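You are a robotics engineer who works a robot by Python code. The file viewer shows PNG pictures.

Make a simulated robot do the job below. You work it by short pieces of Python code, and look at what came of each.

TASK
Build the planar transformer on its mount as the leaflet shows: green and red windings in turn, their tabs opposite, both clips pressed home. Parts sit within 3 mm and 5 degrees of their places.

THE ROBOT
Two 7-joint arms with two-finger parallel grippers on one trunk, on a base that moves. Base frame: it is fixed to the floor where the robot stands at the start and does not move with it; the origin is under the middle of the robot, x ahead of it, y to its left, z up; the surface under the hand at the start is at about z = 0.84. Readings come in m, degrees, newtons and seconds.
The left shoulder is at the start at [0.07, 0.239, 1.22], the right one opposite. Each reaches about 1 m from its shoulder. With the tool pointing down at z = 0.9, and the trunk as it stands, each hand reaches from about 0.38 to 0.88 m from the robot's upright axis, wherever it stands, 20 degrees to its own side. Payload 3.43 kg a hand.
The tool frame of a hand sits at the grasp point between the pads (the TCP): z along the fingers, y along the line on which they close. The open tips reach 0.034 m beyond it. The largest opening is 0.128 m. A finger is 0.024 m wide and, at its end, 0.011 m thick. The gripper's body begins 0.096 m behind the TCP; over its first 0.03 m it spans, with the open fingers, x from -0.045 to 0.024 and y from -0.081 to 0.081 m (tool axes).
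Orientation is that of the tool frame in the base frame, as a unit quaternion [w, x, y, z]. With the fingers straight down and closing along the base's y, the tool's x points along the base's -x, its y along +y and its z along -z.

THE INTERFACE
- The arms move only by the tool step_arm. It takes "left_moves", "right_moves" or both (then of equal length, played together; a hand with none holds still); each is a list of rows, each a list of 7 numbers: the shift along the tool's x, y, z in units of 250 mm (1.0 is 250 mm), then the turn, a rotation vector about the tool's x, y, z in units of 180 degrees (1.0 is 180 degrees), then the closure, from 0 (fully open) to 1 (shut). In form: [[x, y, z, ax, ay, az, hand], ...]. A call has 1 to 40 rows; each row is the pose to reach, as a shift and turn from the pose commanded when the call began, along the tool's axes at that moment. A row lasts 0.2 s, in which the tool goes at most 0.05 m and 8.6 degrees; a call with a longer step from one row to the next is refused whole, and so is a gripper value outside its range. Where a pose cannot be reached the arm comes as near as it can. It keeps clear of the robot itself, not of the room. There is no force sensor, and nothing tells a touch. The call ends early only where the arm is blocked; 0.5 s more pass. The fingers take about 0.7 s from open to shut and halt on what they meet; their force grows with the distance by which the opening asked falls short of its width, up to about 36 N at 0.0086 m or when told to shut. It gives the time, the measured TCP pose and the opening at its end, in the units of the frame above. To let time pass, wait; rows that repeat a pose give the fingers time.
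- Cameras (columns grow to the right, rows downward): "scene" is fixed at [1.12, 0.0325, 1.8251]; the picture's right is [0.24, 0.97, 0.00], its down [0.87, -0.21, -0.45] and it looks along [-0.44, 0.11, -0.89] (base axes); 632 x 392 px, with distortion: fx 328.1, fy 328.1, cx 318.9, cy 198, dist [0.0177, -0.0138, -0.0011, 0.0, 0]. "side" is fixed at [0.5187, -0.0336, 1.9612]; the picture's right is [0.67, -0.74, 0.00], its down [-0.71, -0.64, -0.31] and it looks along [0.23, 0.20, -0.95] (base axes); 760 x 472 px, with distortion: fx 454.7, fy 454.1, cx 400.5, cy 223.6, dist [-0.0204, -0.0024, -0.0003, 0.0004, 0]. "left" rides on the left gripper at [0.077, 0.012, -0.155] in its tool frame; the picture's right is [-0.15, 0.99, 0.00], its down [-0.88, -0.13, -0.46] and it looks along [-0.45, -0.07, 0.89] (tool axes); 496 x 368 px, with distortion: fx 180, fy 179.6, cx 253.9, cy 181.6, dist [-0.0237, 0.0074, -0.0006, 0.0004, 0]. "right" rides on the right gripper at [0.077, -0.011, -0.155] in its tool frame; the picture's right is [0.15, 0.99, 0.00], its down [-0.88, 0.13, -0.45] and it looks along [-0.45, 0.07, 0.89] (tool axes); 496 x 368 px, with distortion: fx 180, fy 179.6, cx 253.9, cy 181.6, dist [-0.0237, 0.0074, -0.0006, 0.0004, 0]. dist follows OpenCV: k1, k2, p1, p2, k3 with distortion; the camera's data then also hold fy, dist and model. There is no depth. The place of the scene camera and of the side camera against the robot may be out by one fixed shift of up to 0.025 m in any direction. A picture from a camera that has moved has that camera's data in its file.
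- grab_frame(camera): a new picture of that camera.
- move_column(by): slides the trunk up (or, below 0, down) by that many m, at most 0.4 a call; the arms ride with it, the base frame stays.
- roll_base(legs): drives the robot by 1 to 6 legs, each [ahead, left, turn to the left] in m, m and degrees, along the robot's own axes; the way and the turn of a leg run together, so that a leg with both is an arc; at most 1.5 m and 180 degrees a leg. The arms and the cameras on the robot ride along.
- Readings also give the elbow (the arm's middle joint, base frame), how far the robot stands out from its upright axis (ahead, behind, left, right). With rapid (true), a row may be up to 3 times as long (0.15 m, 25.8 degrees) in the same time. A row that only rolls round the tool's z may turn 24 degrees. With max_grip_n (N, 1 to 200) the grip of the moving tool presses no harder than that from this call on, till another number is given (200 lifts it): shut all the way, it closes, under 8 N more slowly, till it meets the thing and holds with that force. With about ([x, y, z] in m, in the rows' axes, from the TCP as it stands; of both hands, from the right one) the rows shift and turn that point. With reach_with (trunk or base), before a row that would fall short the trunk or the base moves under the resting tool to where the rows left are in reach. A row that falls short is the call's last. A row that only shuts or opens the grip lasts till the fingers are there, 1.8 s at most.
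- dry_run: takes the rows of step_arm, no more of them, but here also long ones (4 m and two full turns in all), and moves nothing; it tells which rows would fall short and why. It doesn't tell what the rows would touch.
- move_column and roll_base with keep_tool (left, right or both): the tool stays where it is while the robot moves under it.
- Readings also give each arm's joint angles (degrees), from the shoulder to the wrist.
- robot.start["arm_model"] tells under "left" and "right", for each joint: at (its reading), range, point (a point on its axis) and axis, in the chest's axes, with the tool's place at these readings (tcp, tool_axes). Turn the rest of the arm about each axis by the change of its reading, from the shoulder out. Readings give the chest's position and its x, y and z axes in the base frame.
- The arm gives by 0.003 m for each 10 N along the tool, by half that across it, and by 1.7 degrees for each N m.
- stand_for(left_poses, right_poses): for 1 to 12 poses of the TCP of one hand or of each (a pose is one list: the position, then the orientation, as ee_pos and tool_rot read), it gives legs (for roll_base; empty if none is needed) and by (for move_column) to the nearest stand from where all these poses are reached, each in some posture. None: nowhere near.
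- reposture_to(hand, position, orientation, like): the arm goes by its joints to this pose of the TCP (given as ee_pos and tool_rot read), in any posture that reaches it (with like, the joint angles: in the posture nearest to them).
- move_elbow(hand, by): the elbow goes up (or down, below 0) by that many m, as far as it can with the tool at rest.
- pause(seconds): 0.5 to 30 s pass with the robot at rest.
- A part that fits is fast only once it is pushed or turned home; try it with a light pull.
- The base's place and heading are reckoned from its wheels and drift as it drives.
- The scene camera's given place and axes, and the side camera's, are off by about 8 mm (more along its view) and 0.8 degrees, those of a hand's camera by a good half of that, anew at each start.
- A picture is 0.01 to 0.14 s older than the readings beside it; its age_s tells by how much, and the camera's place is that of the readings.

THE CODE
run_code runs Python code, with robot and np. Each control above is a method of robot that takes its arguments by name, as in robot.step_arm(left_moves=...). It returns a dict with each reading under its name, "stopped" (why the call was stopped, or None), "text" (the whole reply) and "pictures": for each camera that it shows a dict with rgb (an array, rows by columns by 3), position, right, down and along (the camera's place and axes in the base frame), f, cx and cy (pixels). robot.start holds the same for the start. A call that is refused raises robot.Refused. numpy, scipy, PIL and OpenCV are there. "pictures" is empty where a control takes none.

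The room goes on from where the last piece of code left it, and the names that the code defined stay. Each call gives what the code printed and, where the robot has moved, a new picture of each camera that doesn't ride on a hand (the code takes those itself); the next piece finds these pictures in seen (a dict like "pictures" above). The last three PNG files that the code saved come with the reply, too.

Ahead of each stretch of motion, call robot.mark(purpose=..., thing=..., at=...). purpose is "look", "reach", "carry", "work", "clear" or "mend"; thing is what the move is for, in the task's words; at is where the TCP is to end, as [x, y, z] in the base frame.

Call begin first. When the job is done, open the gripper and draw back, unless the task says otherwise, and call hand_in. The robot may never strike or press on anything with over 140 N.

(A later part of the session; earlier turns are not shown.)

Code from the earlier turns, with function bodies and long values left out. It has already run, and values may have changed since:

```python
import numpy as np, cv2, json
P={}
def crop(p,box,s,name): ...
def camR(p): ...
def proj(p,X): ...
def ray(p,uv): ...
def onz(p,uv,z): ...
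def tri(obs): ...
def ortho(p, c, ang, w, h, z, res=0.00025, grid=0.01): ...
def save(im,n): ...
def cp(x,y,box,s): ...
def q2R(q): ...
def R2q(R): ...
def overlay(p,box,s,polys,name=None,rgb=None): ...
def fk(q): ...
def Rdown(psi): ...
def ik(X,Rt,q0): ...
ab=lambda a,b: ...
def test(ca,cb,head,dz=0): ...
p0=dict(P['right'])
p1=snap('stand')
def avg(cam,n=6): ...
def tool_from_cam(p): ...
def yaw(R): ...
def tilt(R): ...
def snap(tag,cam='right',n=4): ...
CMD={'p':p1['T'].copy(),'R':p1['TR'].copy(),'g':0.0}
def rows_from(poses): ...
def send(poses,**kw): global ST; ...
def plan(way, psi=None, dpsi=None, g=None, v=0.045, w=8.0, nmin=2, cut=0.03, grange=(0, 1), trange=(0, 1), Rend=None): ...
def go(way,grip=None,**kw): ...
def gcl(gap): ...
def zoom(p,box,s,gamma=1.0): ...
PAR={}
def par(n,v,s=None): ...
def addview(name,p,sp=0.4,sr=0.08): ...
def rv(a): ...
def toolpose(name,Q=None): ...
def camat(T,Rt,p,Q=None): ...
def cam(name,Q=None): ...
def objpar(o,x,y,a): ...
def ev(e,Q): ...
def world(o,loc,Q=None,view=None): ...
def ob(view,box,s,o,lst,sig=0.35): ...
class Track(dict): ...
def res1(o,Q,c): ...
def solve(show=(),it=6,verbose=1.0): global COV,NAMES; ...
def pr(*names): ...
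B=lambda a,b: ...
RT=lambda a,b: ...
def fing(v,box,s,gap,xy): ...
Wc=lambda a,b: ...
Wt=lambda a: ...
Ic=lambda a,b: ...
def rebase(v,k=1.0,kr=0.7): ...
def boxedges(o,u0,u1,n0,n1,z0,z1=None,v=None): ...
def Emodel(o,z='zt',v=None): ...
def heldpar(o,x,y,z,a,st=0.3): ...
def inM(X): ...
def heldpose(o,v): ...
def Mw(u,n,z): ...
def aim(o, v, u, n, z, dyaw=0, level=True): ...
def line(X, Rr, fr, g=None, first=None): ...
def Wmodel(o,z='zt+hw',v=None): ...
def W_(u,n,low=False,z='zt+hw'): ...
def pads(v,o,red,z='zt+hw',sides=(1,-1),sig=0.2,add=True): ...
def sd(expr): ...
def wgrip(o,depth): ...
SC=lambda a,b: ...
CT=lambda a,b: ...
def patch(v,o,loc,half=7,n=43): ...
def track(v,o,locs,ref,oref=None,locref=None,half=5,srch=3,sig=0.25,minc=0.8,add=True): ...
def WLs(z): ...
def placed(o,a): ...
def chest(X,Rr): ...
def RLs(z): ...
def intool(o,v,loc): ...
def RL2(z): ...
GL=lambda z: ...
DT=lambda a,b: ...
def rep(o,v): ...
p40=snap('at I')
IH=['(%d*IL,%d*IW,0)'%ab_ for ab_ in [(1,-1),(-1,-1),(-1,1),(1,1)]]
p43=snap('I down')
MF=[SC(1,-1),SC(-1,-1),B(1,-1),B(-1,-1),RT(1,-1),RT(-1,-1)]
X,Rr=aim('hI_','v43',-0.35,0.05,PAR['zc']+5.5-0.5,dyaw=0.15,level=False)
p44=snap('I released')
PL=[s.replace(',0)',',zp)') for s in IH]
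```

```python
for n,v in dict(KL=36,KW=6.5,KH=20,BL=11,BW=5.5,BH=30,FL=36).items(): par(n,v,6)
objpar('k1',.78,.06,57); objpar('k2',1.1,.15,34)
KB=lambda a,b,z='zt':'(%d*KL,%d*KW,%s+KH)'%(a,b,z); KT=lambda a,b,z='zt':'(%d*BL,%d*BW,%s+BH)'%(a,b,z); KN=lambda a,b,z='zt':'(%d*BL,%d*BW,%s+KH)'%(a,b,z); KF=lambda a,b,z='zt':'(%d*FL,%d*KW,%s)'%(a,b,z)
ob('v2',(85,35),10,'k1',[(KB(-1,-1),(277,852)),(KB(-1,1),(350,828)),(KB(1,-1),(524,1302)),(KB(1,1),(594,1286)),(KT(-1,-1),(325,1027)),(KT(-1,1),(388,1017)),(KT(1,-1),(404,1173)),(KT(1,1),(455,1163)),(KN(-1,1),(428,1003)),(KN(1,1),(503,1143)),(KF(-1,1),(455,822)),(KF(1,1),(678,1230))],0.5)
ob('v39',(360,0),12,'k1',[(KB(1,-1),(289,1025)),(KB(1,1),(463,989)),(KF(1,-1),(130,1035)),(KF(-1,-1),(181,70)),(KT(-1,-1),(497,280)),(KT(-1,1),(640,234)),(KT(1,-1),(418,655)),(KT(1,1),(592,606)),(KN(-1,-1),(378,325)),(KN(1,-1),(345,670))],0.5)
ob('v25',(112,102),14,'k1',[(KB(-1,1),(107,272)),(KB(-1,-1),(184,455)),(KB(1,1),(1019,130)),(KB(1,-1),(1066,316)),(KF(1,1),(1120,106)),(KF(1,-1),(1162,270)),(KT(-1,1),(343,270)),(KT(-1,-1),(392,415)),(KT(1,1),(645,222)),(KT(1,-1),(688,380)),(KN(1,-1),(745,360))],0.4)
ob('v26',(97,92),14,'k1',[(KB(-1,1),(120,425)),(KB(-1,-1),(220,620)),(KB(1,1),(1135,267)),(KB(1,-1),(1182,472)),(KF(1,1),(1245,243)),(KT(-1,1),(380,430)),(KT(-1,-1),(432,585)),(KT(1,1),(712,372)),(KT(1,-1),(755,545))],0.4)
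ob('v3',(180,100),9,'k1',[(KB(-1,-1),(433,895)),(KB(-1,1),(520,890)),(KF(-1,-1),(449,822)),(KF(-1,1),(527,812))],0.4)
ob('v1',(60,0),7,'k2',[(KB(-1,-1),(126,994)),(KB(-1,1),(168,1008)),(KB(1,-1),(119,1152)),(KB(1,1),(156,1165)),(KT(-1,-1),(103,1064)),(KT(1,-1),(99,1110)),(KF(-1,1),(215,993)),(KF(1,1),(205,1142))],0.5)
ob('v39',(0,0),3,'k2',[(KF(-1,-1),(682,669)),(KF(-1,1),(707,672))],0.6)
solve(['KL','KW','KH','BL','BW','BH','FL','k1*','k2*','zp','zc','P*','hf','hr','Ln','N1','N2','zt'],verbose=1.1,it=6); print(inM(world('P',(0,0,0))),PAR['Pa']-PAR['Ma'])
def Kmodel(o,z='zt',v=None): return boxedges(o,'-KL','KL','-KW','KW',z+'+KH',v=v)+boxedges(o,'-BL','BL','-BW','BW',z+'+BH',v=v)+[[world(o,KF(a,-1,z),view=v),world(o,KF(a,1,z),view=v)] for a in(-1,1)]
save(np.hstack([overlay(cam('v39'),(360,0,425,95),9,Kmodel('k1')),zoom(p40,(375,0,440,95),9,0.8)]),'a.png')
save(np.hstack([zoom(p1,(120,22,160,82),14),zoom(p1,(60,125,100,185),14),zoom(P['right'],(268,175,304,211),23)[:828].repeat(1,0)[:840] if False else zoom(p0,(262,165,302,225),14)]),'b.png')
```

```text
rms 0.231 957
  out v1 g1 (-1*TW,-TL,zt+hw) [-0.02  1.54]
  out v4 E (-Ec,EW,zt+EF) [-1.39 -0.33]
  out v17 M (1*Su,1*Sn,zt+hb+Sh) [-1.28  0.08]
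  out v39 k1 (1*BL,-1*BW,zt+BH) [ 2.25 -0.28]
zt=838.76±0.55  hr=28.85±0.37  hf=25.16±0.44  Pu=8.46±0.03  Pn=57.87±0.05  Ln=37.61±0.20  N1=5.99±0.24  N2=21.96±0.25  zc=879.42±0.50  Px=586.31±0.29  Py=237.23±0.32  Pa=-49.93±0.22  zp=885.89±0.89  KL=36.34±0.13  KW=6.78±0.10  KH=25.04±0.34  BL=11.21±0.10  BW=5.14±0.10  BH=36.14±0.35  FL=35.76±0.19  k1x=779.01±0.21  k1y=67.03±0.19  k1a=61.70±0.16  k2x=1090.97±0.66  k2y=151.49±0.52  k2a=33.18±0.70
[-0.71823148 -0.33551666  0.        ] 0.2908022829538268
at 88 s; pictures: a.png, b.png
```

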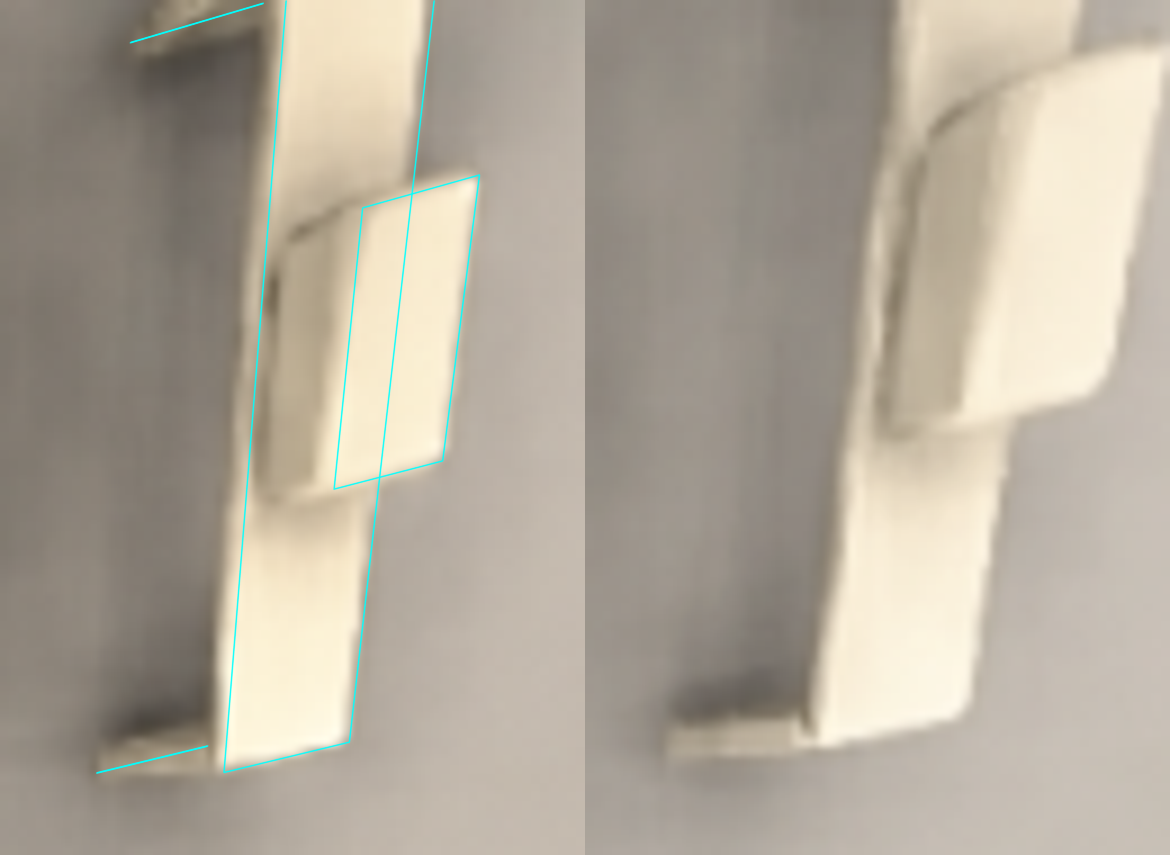

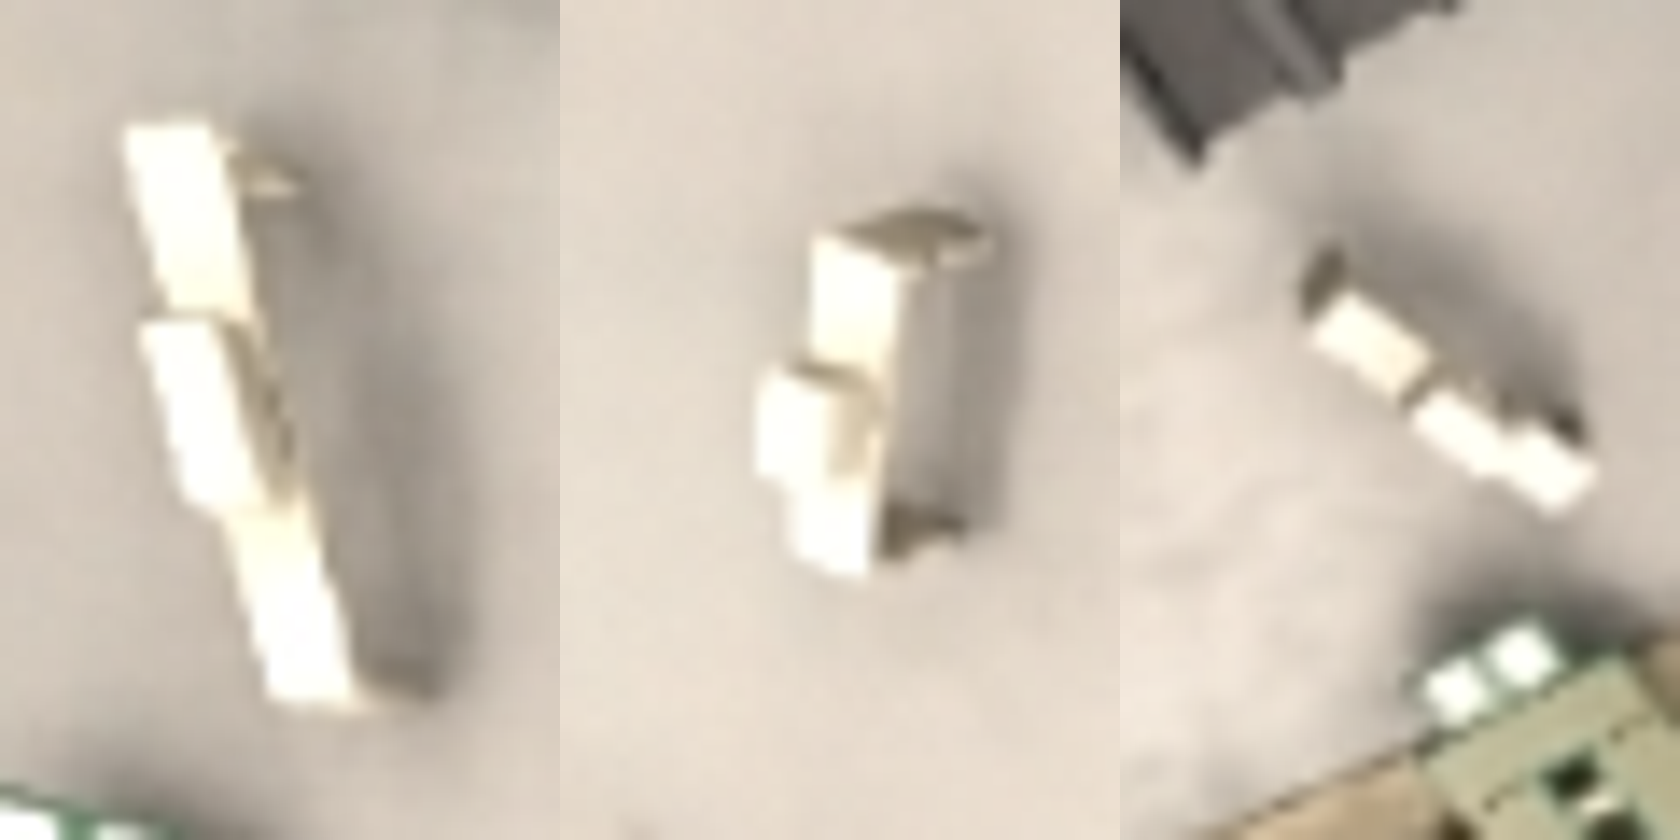

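```python
G=world('k1','(0,0,zt+KH+34+1.0)'); c=CMD['p'].copy()
robot.mark(purpose='reach',thing='first clip',at=[float(v) for v in G])
poses=plan([[c[0],c[1],0.95],[G[0],G[1],0.95],[G[0],G[1],0.921]],psi=PAR['k1a']+90,g=gcl(0.045),v=0.04,grange=(0.2,0.8),trange=(0.08,0.93),cut=0.025)
send(poses)
p45=snap('above k1'); addview('v45',p45,0.5)
bk=(205,120,315,215)
save(np.hstack([overlay(cam('v45'),bk,8,Kmodel('k1')),zoom(p45,bk,8)]),'a.png')
save(zoom(p45,(0,0,496,245),3),'b.png')
```

```text
t 91.7 stopped None cmd [0.779 0.067 0.921] read [0.7797, 0.066, 0.9227] gap 0.0448
above k1 # 44 read [0.7797 0.066  0.9227] cam-> [0.7796 0.0674 0.9213] yaw 151.76/151.76 tilt [-0.22  0.06] [-0.21  0.11] gap 0.0448 q [80.6, 64.7, -89.7, 123.8, -97.9, 85.2, -41.2]
at 92 s; pictures: scene, side, a.png, b.png
```

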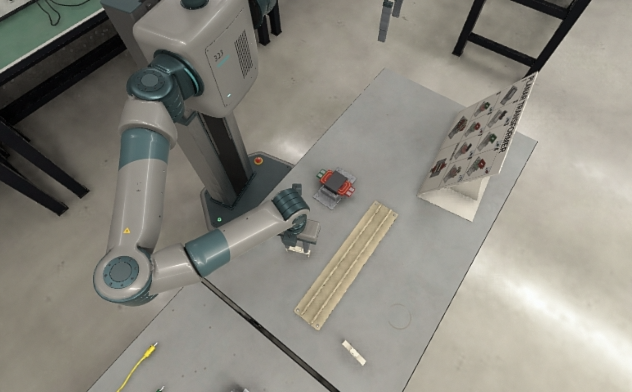

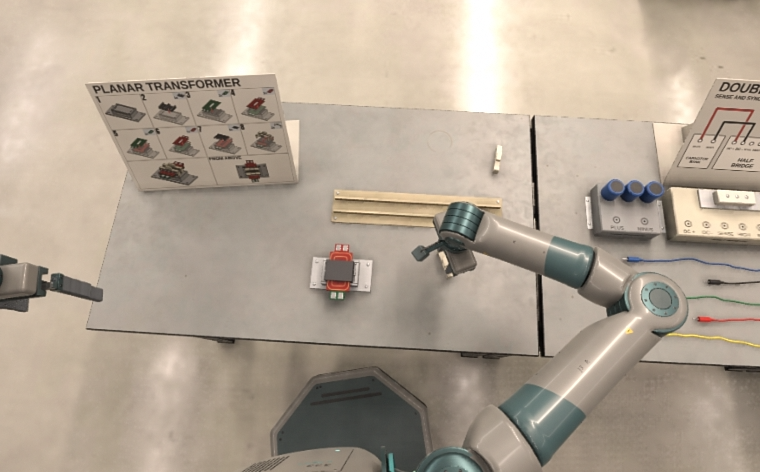

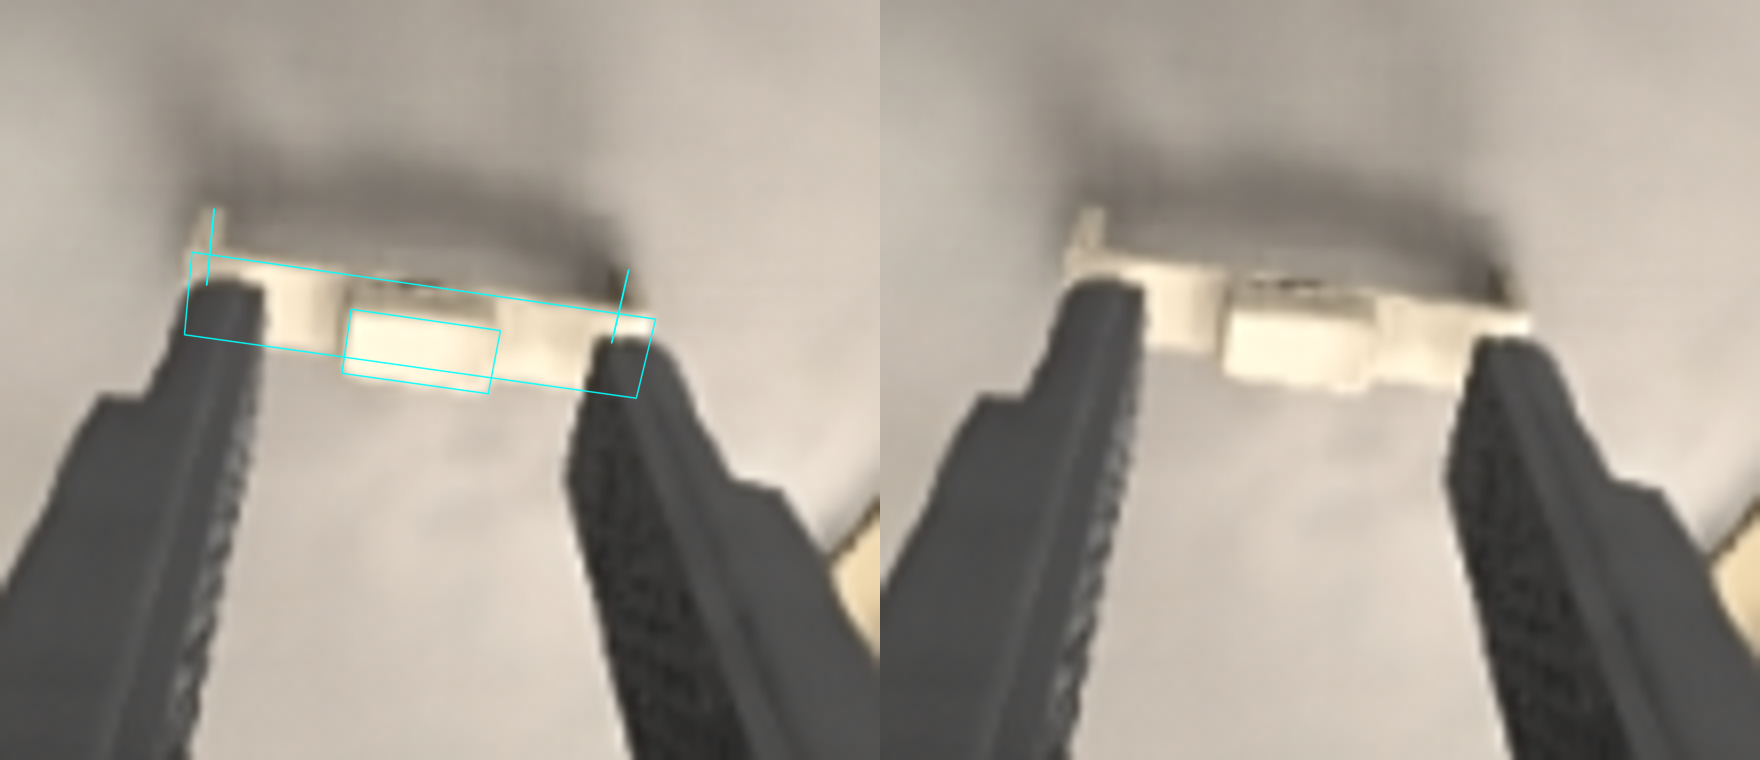

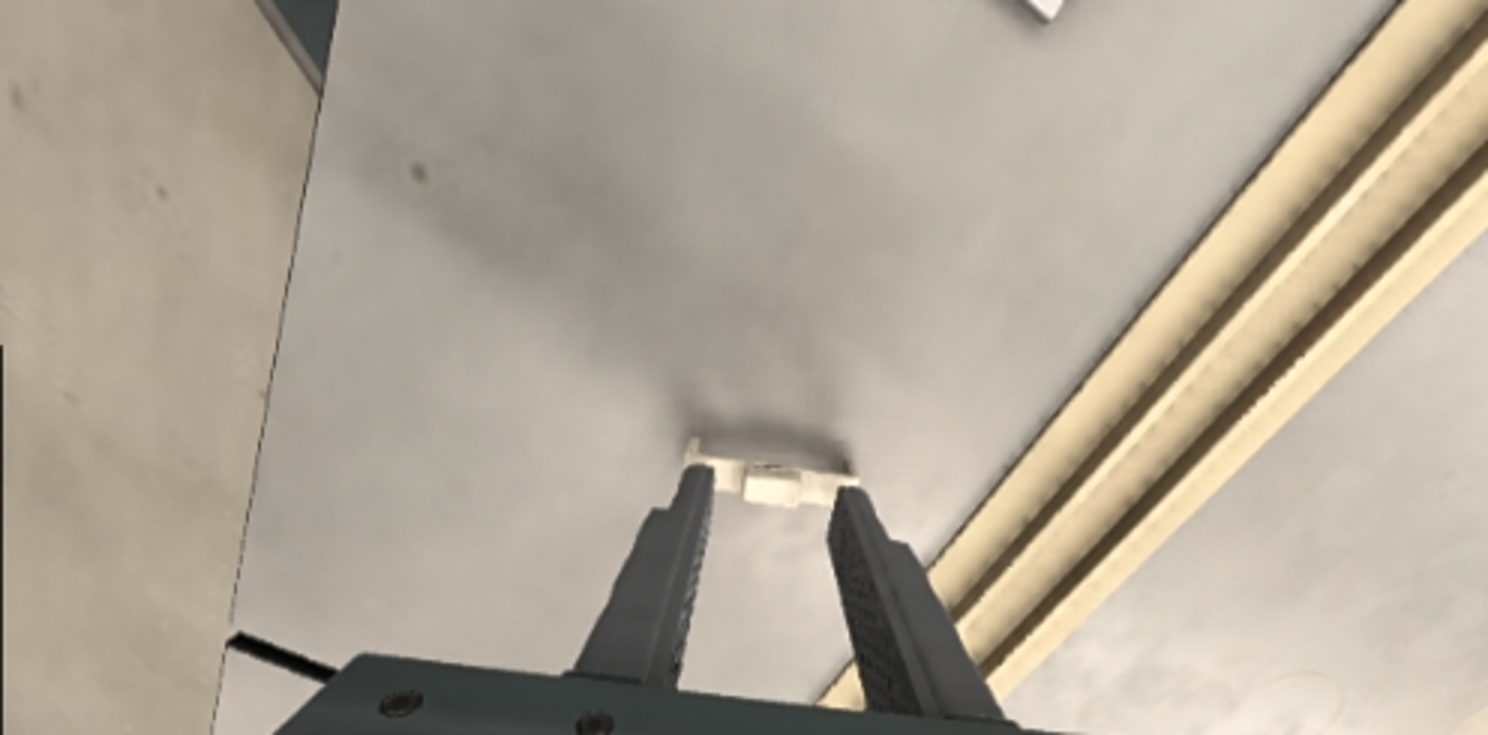

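```python
ob('v45',(205,120),8,'k1',[(KT(-1,1),(350,309)),(KT(1,1),(498,329)),(KT(1,-1),(487,392)),(KT(-1,-1),(343,372)),(KB(1,1),(652,317))],0.35)
ob('v45',(0,0),3,'sp',[('(0,0,zt)',(419,172))],0.4)
solve(['k1*','v45_t*'],verbose=2.5,it=3)
rebase('v45',1.0,0.6)
X=world('k1','(0,0,zt+KH+34+1.5)'); Rr=Rdown(PAR['k1a']+90)
send(line(X,Rr,[0.3,0.7,1]))
p46=snap('at k1'); addview('v46',p46,0.5)
track('v46','k1',[KT(-1,1),KT(1,1),KT(1,-1),KT(-1,-1),KF(-1,1)],'v45',half=4,minc=0.7)
solve(['v46_t*'],verbose=2.5,it=3); print('bar top in tool',intool('k1','v46','(0,0,zt+KH)'))
save(np.hstack([overlay(cam('v46'),bk,8,Kmodel('k1')),zoom(p46,bk,8)]),'a.png')
```

```text
rms 0.231 963
k1x=779.01±0.20  k1y=67.01±0.18  k1a=61.71±0.15  v45_tx=0.17±0.26  v45_ty=0.04±0.24  v45_tz=0.05±0.40
rebase [ 0.82 -0.29  1.04] [0.09 0.2  0.08]
t 93.2 stopped None cmd [0.779  0.067  0.8993] read [0.7783, 0.0668, 0.8995] gap 0.0447
at k1 # 45 read [0.7783 0.0668 0.8995] cam-> [0.7797 0.0677 0.8999] yaw 151.76/151.79 tilt [-0.22  0.06] [-0.1   0.05] gap 0.0447 q [78.2, 64.1, -90.5, 123.0, -100.5, 83.3, -41.1]
track v46 k1 [(-0.22, -0.61, 0.9), ('x', 0.66), ('x', 0.48), (-0.59, -0.35, 0.78), ('x', 0.17)]
rms 0.23 965
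v46_tx=-0.13±0.29  v46_ty=0.43±0.25  v46_tz=-0.11±0.47
bar top in tool [-0.59 -0.52 35.79]
at 93 s; pictures: scene, side, a.png
```

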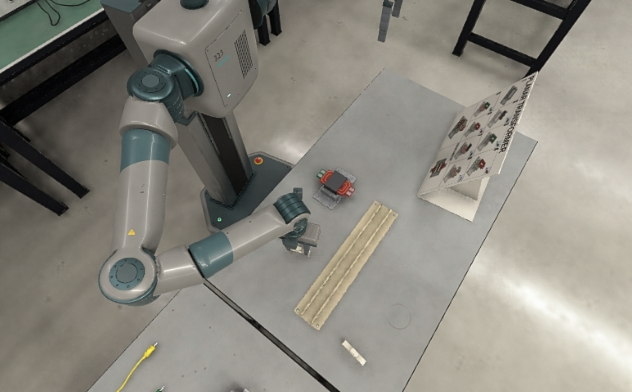

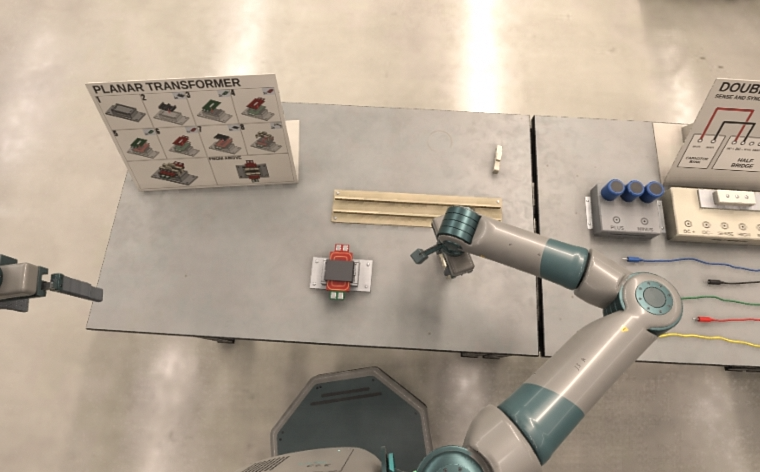

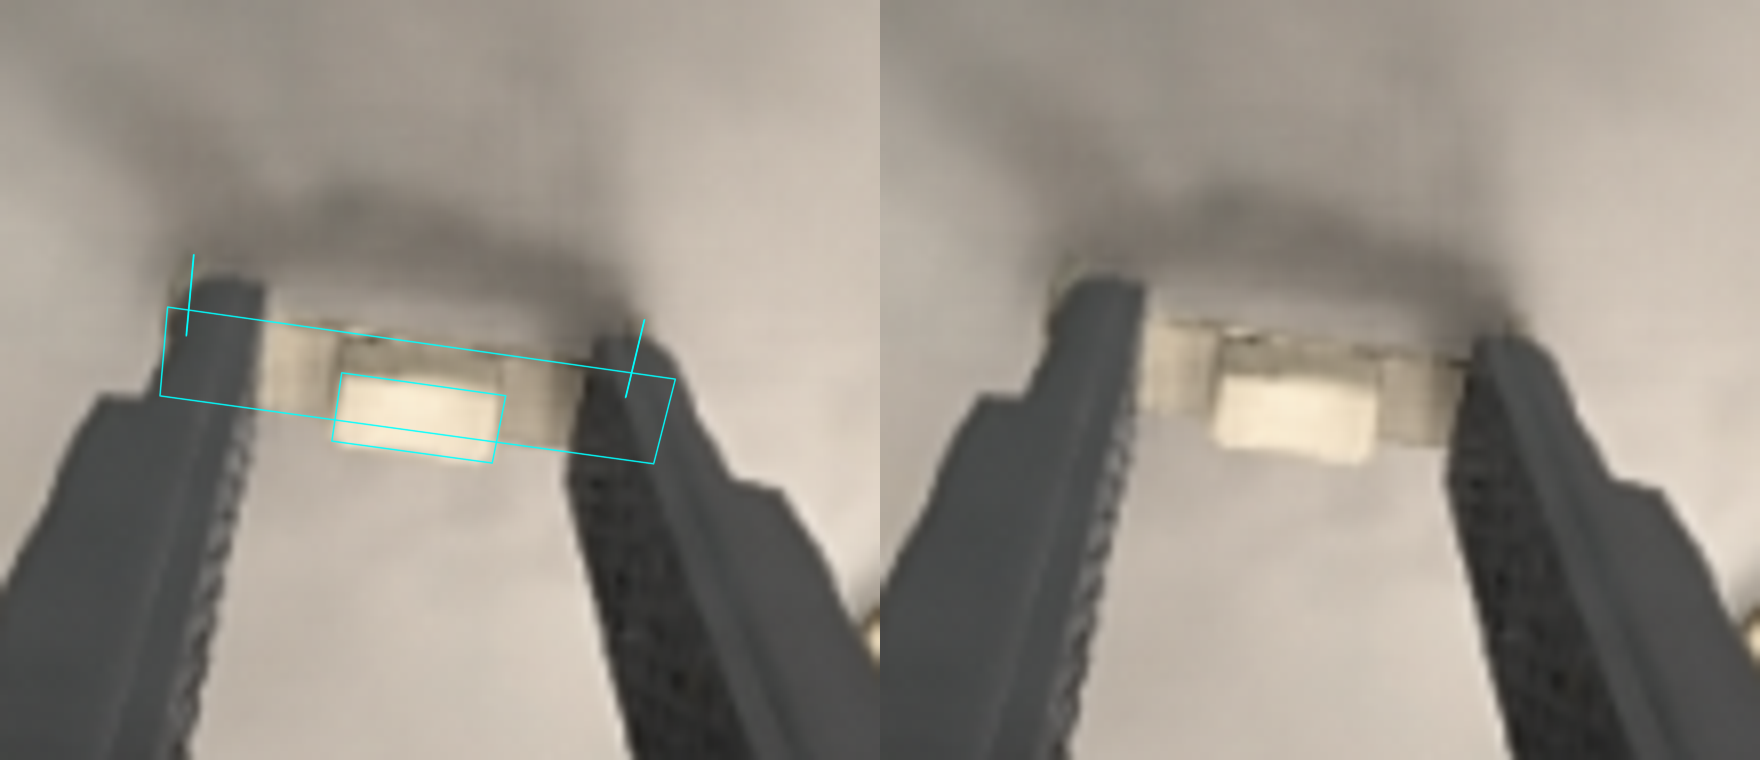

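```python
X=CMD['p']+CMD['R']@np.array([-0.0004,-0.0004,0.0003])
send([(X,CMD['R'],gcl(0.034)),(X,CMD['R'],1.0)],max_grip_n=25)
p47=snap('k1 gripped'); addview('v47',p47,0.5)
heldpar('hk1',0,0,-35.5-PAR['KH'],-90,0.5)
bk=(215,135,305,195)
save(np.vstack([overlay(cam('v47'),bk,14,Kmodel('hk1','0','v47')),zoom(p47,bk,14)]),'a.png')
```

```text
t 94.4 stopped None cmd [0.7792 0.0665 0.899 ] read [0.7785, 0.0685, 0.8995] gap 0.023
k1 gripped # 46 read [0.7785 0.0685 0.8995] cam-> [0.7799 0.0687 0.8994] yaw 151.76/151.87 tilt [-0.14 -0.08] [-0.   -0.08] gap 0.023 q [78.2, 64.0, -90.5, 123.1, -100.5, 83.5, -41.0]
at 94 s; pictures: scene, side, a.png
```

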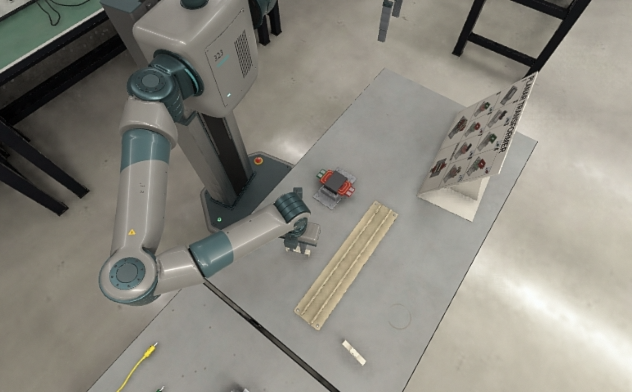

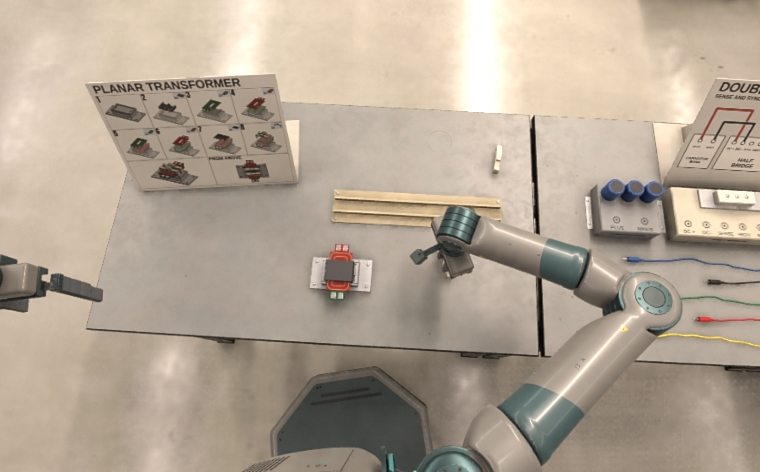

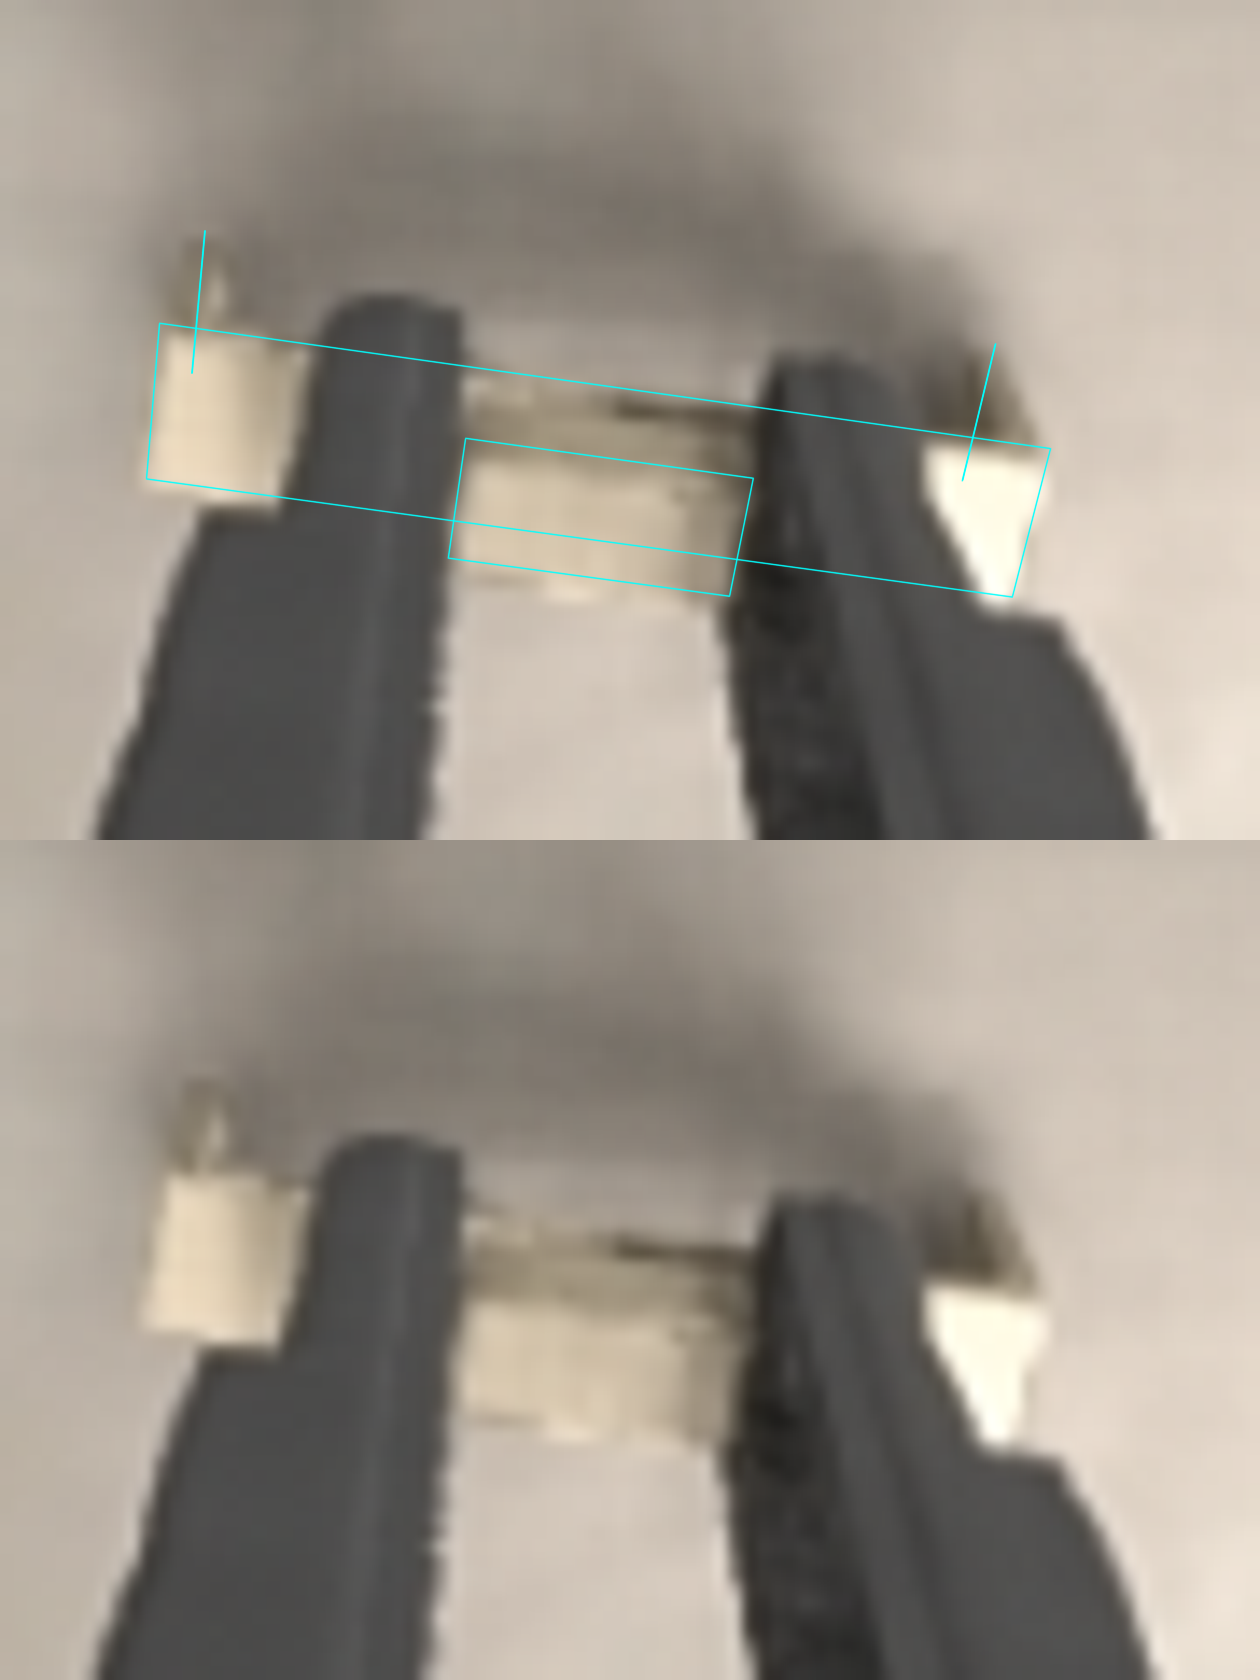

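```python
objpar('k1b',PAR['k1x']/1000,PAR['k1y']/1000,PAR['k1a'])
kp=[((-1,1),(164,333)),((-1,-1),(144,487)),((1,1),(1049,461)),((1,-1),(1014,607))]
ob('v47',(215,135),14,'hk1',[(KB(*a,'0'),q) for a,q in kp]+[(KT(-1,1,'0'),(468,456)),(KF(-1,1,'0'),(195,240)),(KF(1,1,'0'),(992,350))],0.4); ob('v47',(215,135),14,'k1b',[(KB(*a),q) for a,q in kp],0.4)
par('hk1z',PAR['zt']-toolpose('v47')[0][2]*1000,0.7)
solve(['hk1*'],verbose=2.5,it=3)
T=Mw(-0.4,14+PAR['hk1x'],885.5+5-PAR['hk1z'])
robot.mark(purpose='carry',thing='first clip',at=[T[0],T[1],0.924])
c=CMD['p'].copy()
go([[c[0],c[1],0.972],[T[0],T[1],0.972],T],psi=PAR['Ma']-90,v=0.04,cut=0.025,trange=(0.08,0.93))
p48=snap('k1 above'); addview('v48',p48,0.5)
track('v48','M',MF,'v42'); track('v48','s4',[RL2('z4')[i] for i in (4,5,8,9,10)],'v42',sig=0.25)
solve(['v48_t*'],verbose=2.5,it=3); rep('hk1','v48')
save(zoom(p48,(195,95,325,205),12,0.8),'a.png')
```

```text
rms 0.231 976
hk1x=-0.87±0.36  hk1y=0.01±0.23  hk1z=-60.49±0.61  hk1a=-90.13±0.35  hk1tx=0.36±0.41  hk1ty=-0.16±0.44
t 97.5 stopped None cmd [0.5969 0.2456 0.951 ] read [0.5943, 0.2463, 0.9514] gap 0.023
k1 above # 47 read [0.5943 0.2463 0.9514] cam-> [0.5963 0.2487 0.9499] yaw -140.48/-140.40 tilt [0. 0.] [ 0.01 -0.03] gap 0.023 q [85.7, 29.1, -90.4, 117.2, -94.6, 89.5, -80.4]
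track v48 M [(0.12, -0.33, 0.93), (-0.03, -0.59, 0.88), (-0.29, -0.78, 0.93), (-0.14, -0.31, 0.92), (-0.2, -0.17, 0.89), (0.26, -0.47, 0.89)]
track v48 s4 [(0.1, 0.41, 0.97), (-0.02, 0.49, 0.97), (0.06, 0.45, 0.95), (0.23, 0.34, 0.95), ('x', 0.68)]
rms 0.23 986
v48_tx=0.31±0.19  v48_ty=0.18±0.20  v48_tz=0.12±0.38
held in mount frame [ -2.76  14.43 890.27] yaw -0.34 tilt [-0.13  0.38] | core [-0.24  0.42] -0.14 top 879.33
at 98 s; pictures: scene, side, a.png
```

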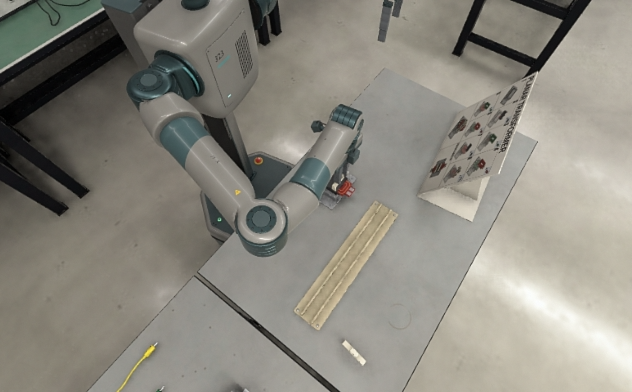

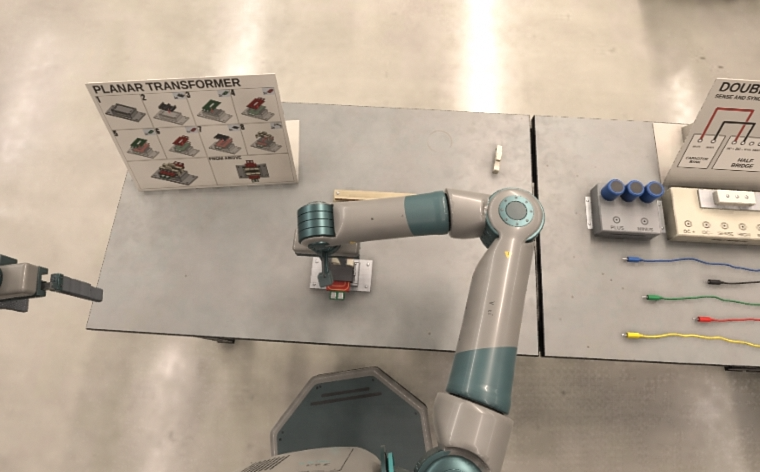

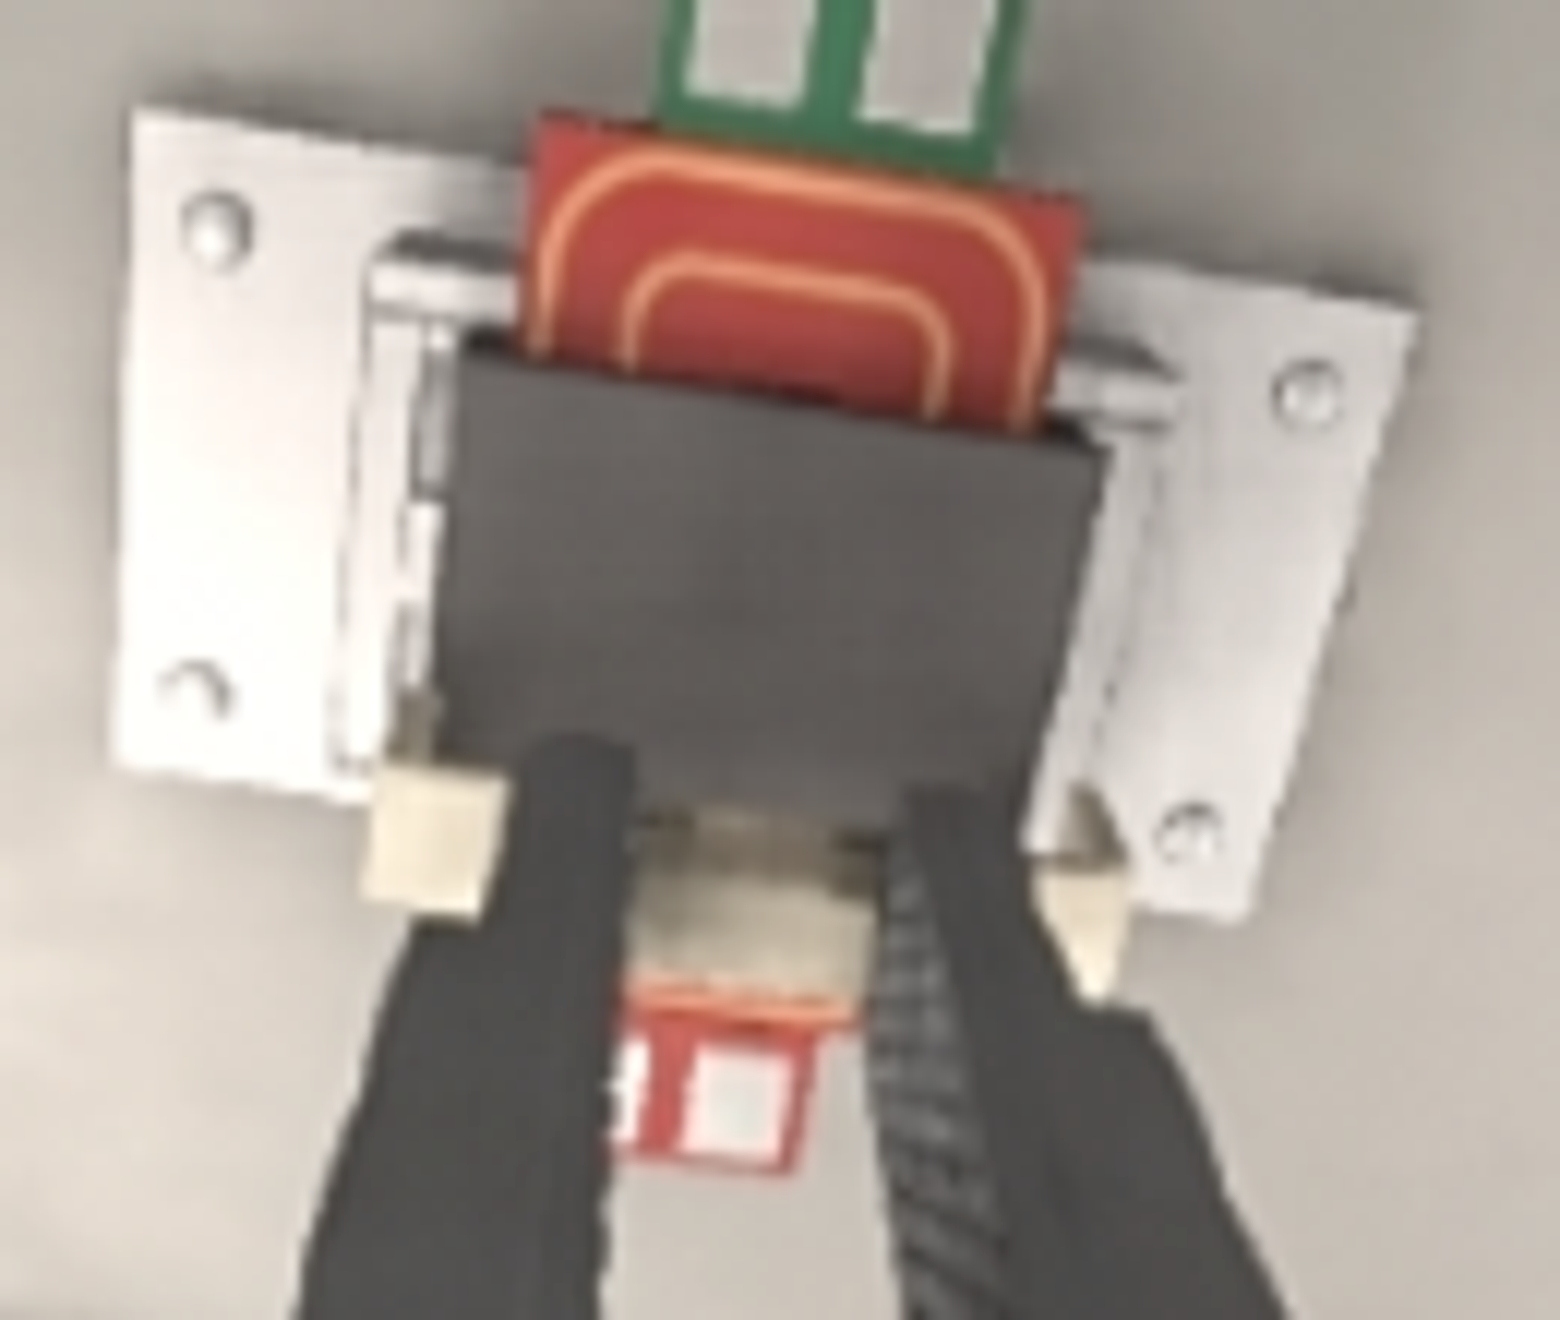

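```python
par('FI',34,2)
ob('v48',(195,95),12,'P',[(PL[0],(459,357)),(PL[1],(1113,456))],0.3)
ob('v44',(180,100),10,'P',list(zip(PL,[(509,452),(1114,541),(1018,931),(470,860)])),0.3)
ob('v48',(195,95),12,'M',[(SC(1,1),(198,693)),(SC(-1,1),(1190,834)),(B(1,1),(112,765)),(B(-1,1),(1247,922)),('(Ln,-N2,zt+hr)',(421,347)),('(Ln,-N1,zt+hr)',(411,500)),('(Ln,N1,zt+hr)',(397,604))],0.35)
ob('v48',(195,95),12,'hk1',[(KB(-1,1,'0'),(378,766)),(KB(-1,-1,'0'),(362,897)),(KB(1,1,'0'),(1135,876)),(KB(1,-1,'0'),(1105,1002)),(KF(-1,1,'0'),(405,686)),(KF(1,1,'0'),(1094,786)),('(-FI,KW,0)',(433,689)),('(FI,KW,0)',(1073,783))],0.35)
solve(['hk1*','FI','FL','KL','Ln','N1','N2','zp','zc'],verbose=2.5,it=3); rep('hk1','v48'); print('plate',inM(world('P',(0,0,0))).round(2),PAR['Pa']-PAR['Ma'],'core',inM(world('D2',(0,0,0))).round(2))
```

```text
rms 0.23 1007
Ln=37.60±0.17  N1=5.96±0.20  N2=22.06±0.22  zc=879.29±0.47  zp=885.72±0.76  KL=36.33±0.10  FL=36.00±0.15  hk1x=-0.97±0.28  hk1y=0.10±0.16  hk1z=-60.40±0.57  hk1a=-90.30±0.24  hk1tx=0.38±0.36  hk1ty=-0.07±0.39  FI=33.85±0.32
held in mount frame [ -2.68  14.56 890.29] yaw -0.47 tilt [-0.2   0.33] | core [-0.24  0.42] -0.13 top 879.29
plate [-0.77 -0.46  0.  ] -0.06165538094960965 core [-0.41 -0.09  0.  ]
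at 98 s; pictures: none, as the robot has not moved
```

```python
X,Rr=aim('hk1','v48',-0.6,14.0,887.0,dyaw=180,level=False)
send(line(X,Rr,[0.4,1]))
p49=snap('k1 at top'); addview('v49',p49,0.5)
MF2=MF+[SC(1,1),SC(-1,1),B(1,1),B(-1,1)]; S4=[RL2('z4')[i] for i in (4,5,8,9,10)]
track('v49','M',MF2,'v48'); track('v49','s4',S4,'v48',sig=0.25); track('v49','P',PL[:2],'v48')
solve(['v49_t*'],verbose=2.5,it=3); rep('hk1','v49')
bc=(205,110,320,190)
save(zoom(p49,bc,12,0.7),'a.png')
```

```text
t 99.0 stopped None cmd [0.5978 0.2436 0.9477] read [0.5975, 0.2442, 0.9466] gap 0.023
k1 at top # 48 read [0.5975 0.2442 0.9466] cam-> [0.5978 0.2449 0.9472] yaw -139.87/-139.80 tilt [0.11 0.04] [ 0.02 -0.13] gap 0.023 q [85.4, 29.5, -90.6, 117.5, -95.0, 89.3, -81.0]
track v49 M [(0.62, 0.13, 0.92), (0.88, 0.11, 0.85), (0.54, 0.58, 0.89), (0.76, 0.12, 0.93), (0.65, 0.26, 0.95), (0.66, 0.22, 0.87), (0.42, 0.09, 0.91), ('x', 0.78), (-0.19, -0.06, 0.82), (0.91, -0.23, 0.91)]
track v49 s4 [(-0.71, -0.29, 0.99), (-0.7, -0.22, 0.99), (-0.63, -0.25, 0.98), (-0.79, -0.23, 0.98), (-0.83, -0.24, 0.86)]
track v49 P [(1.07, -0.0, 0.94), (1.08, 0.05, 0.92)]
rms 0.229 1023
v49_tx=-0.57±0.17  v49_ty=0.31±0.18  v49_tz=0.45±0.32
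held in mount frame [4.5000e-01 1.3800e+01 8.8694e+02] yaw 0.04 tilt [-0.26  0.39] | core [-0.24  0.41] -0.14 top 879.28
at 99 s; pictures: scene, side, a.png
```

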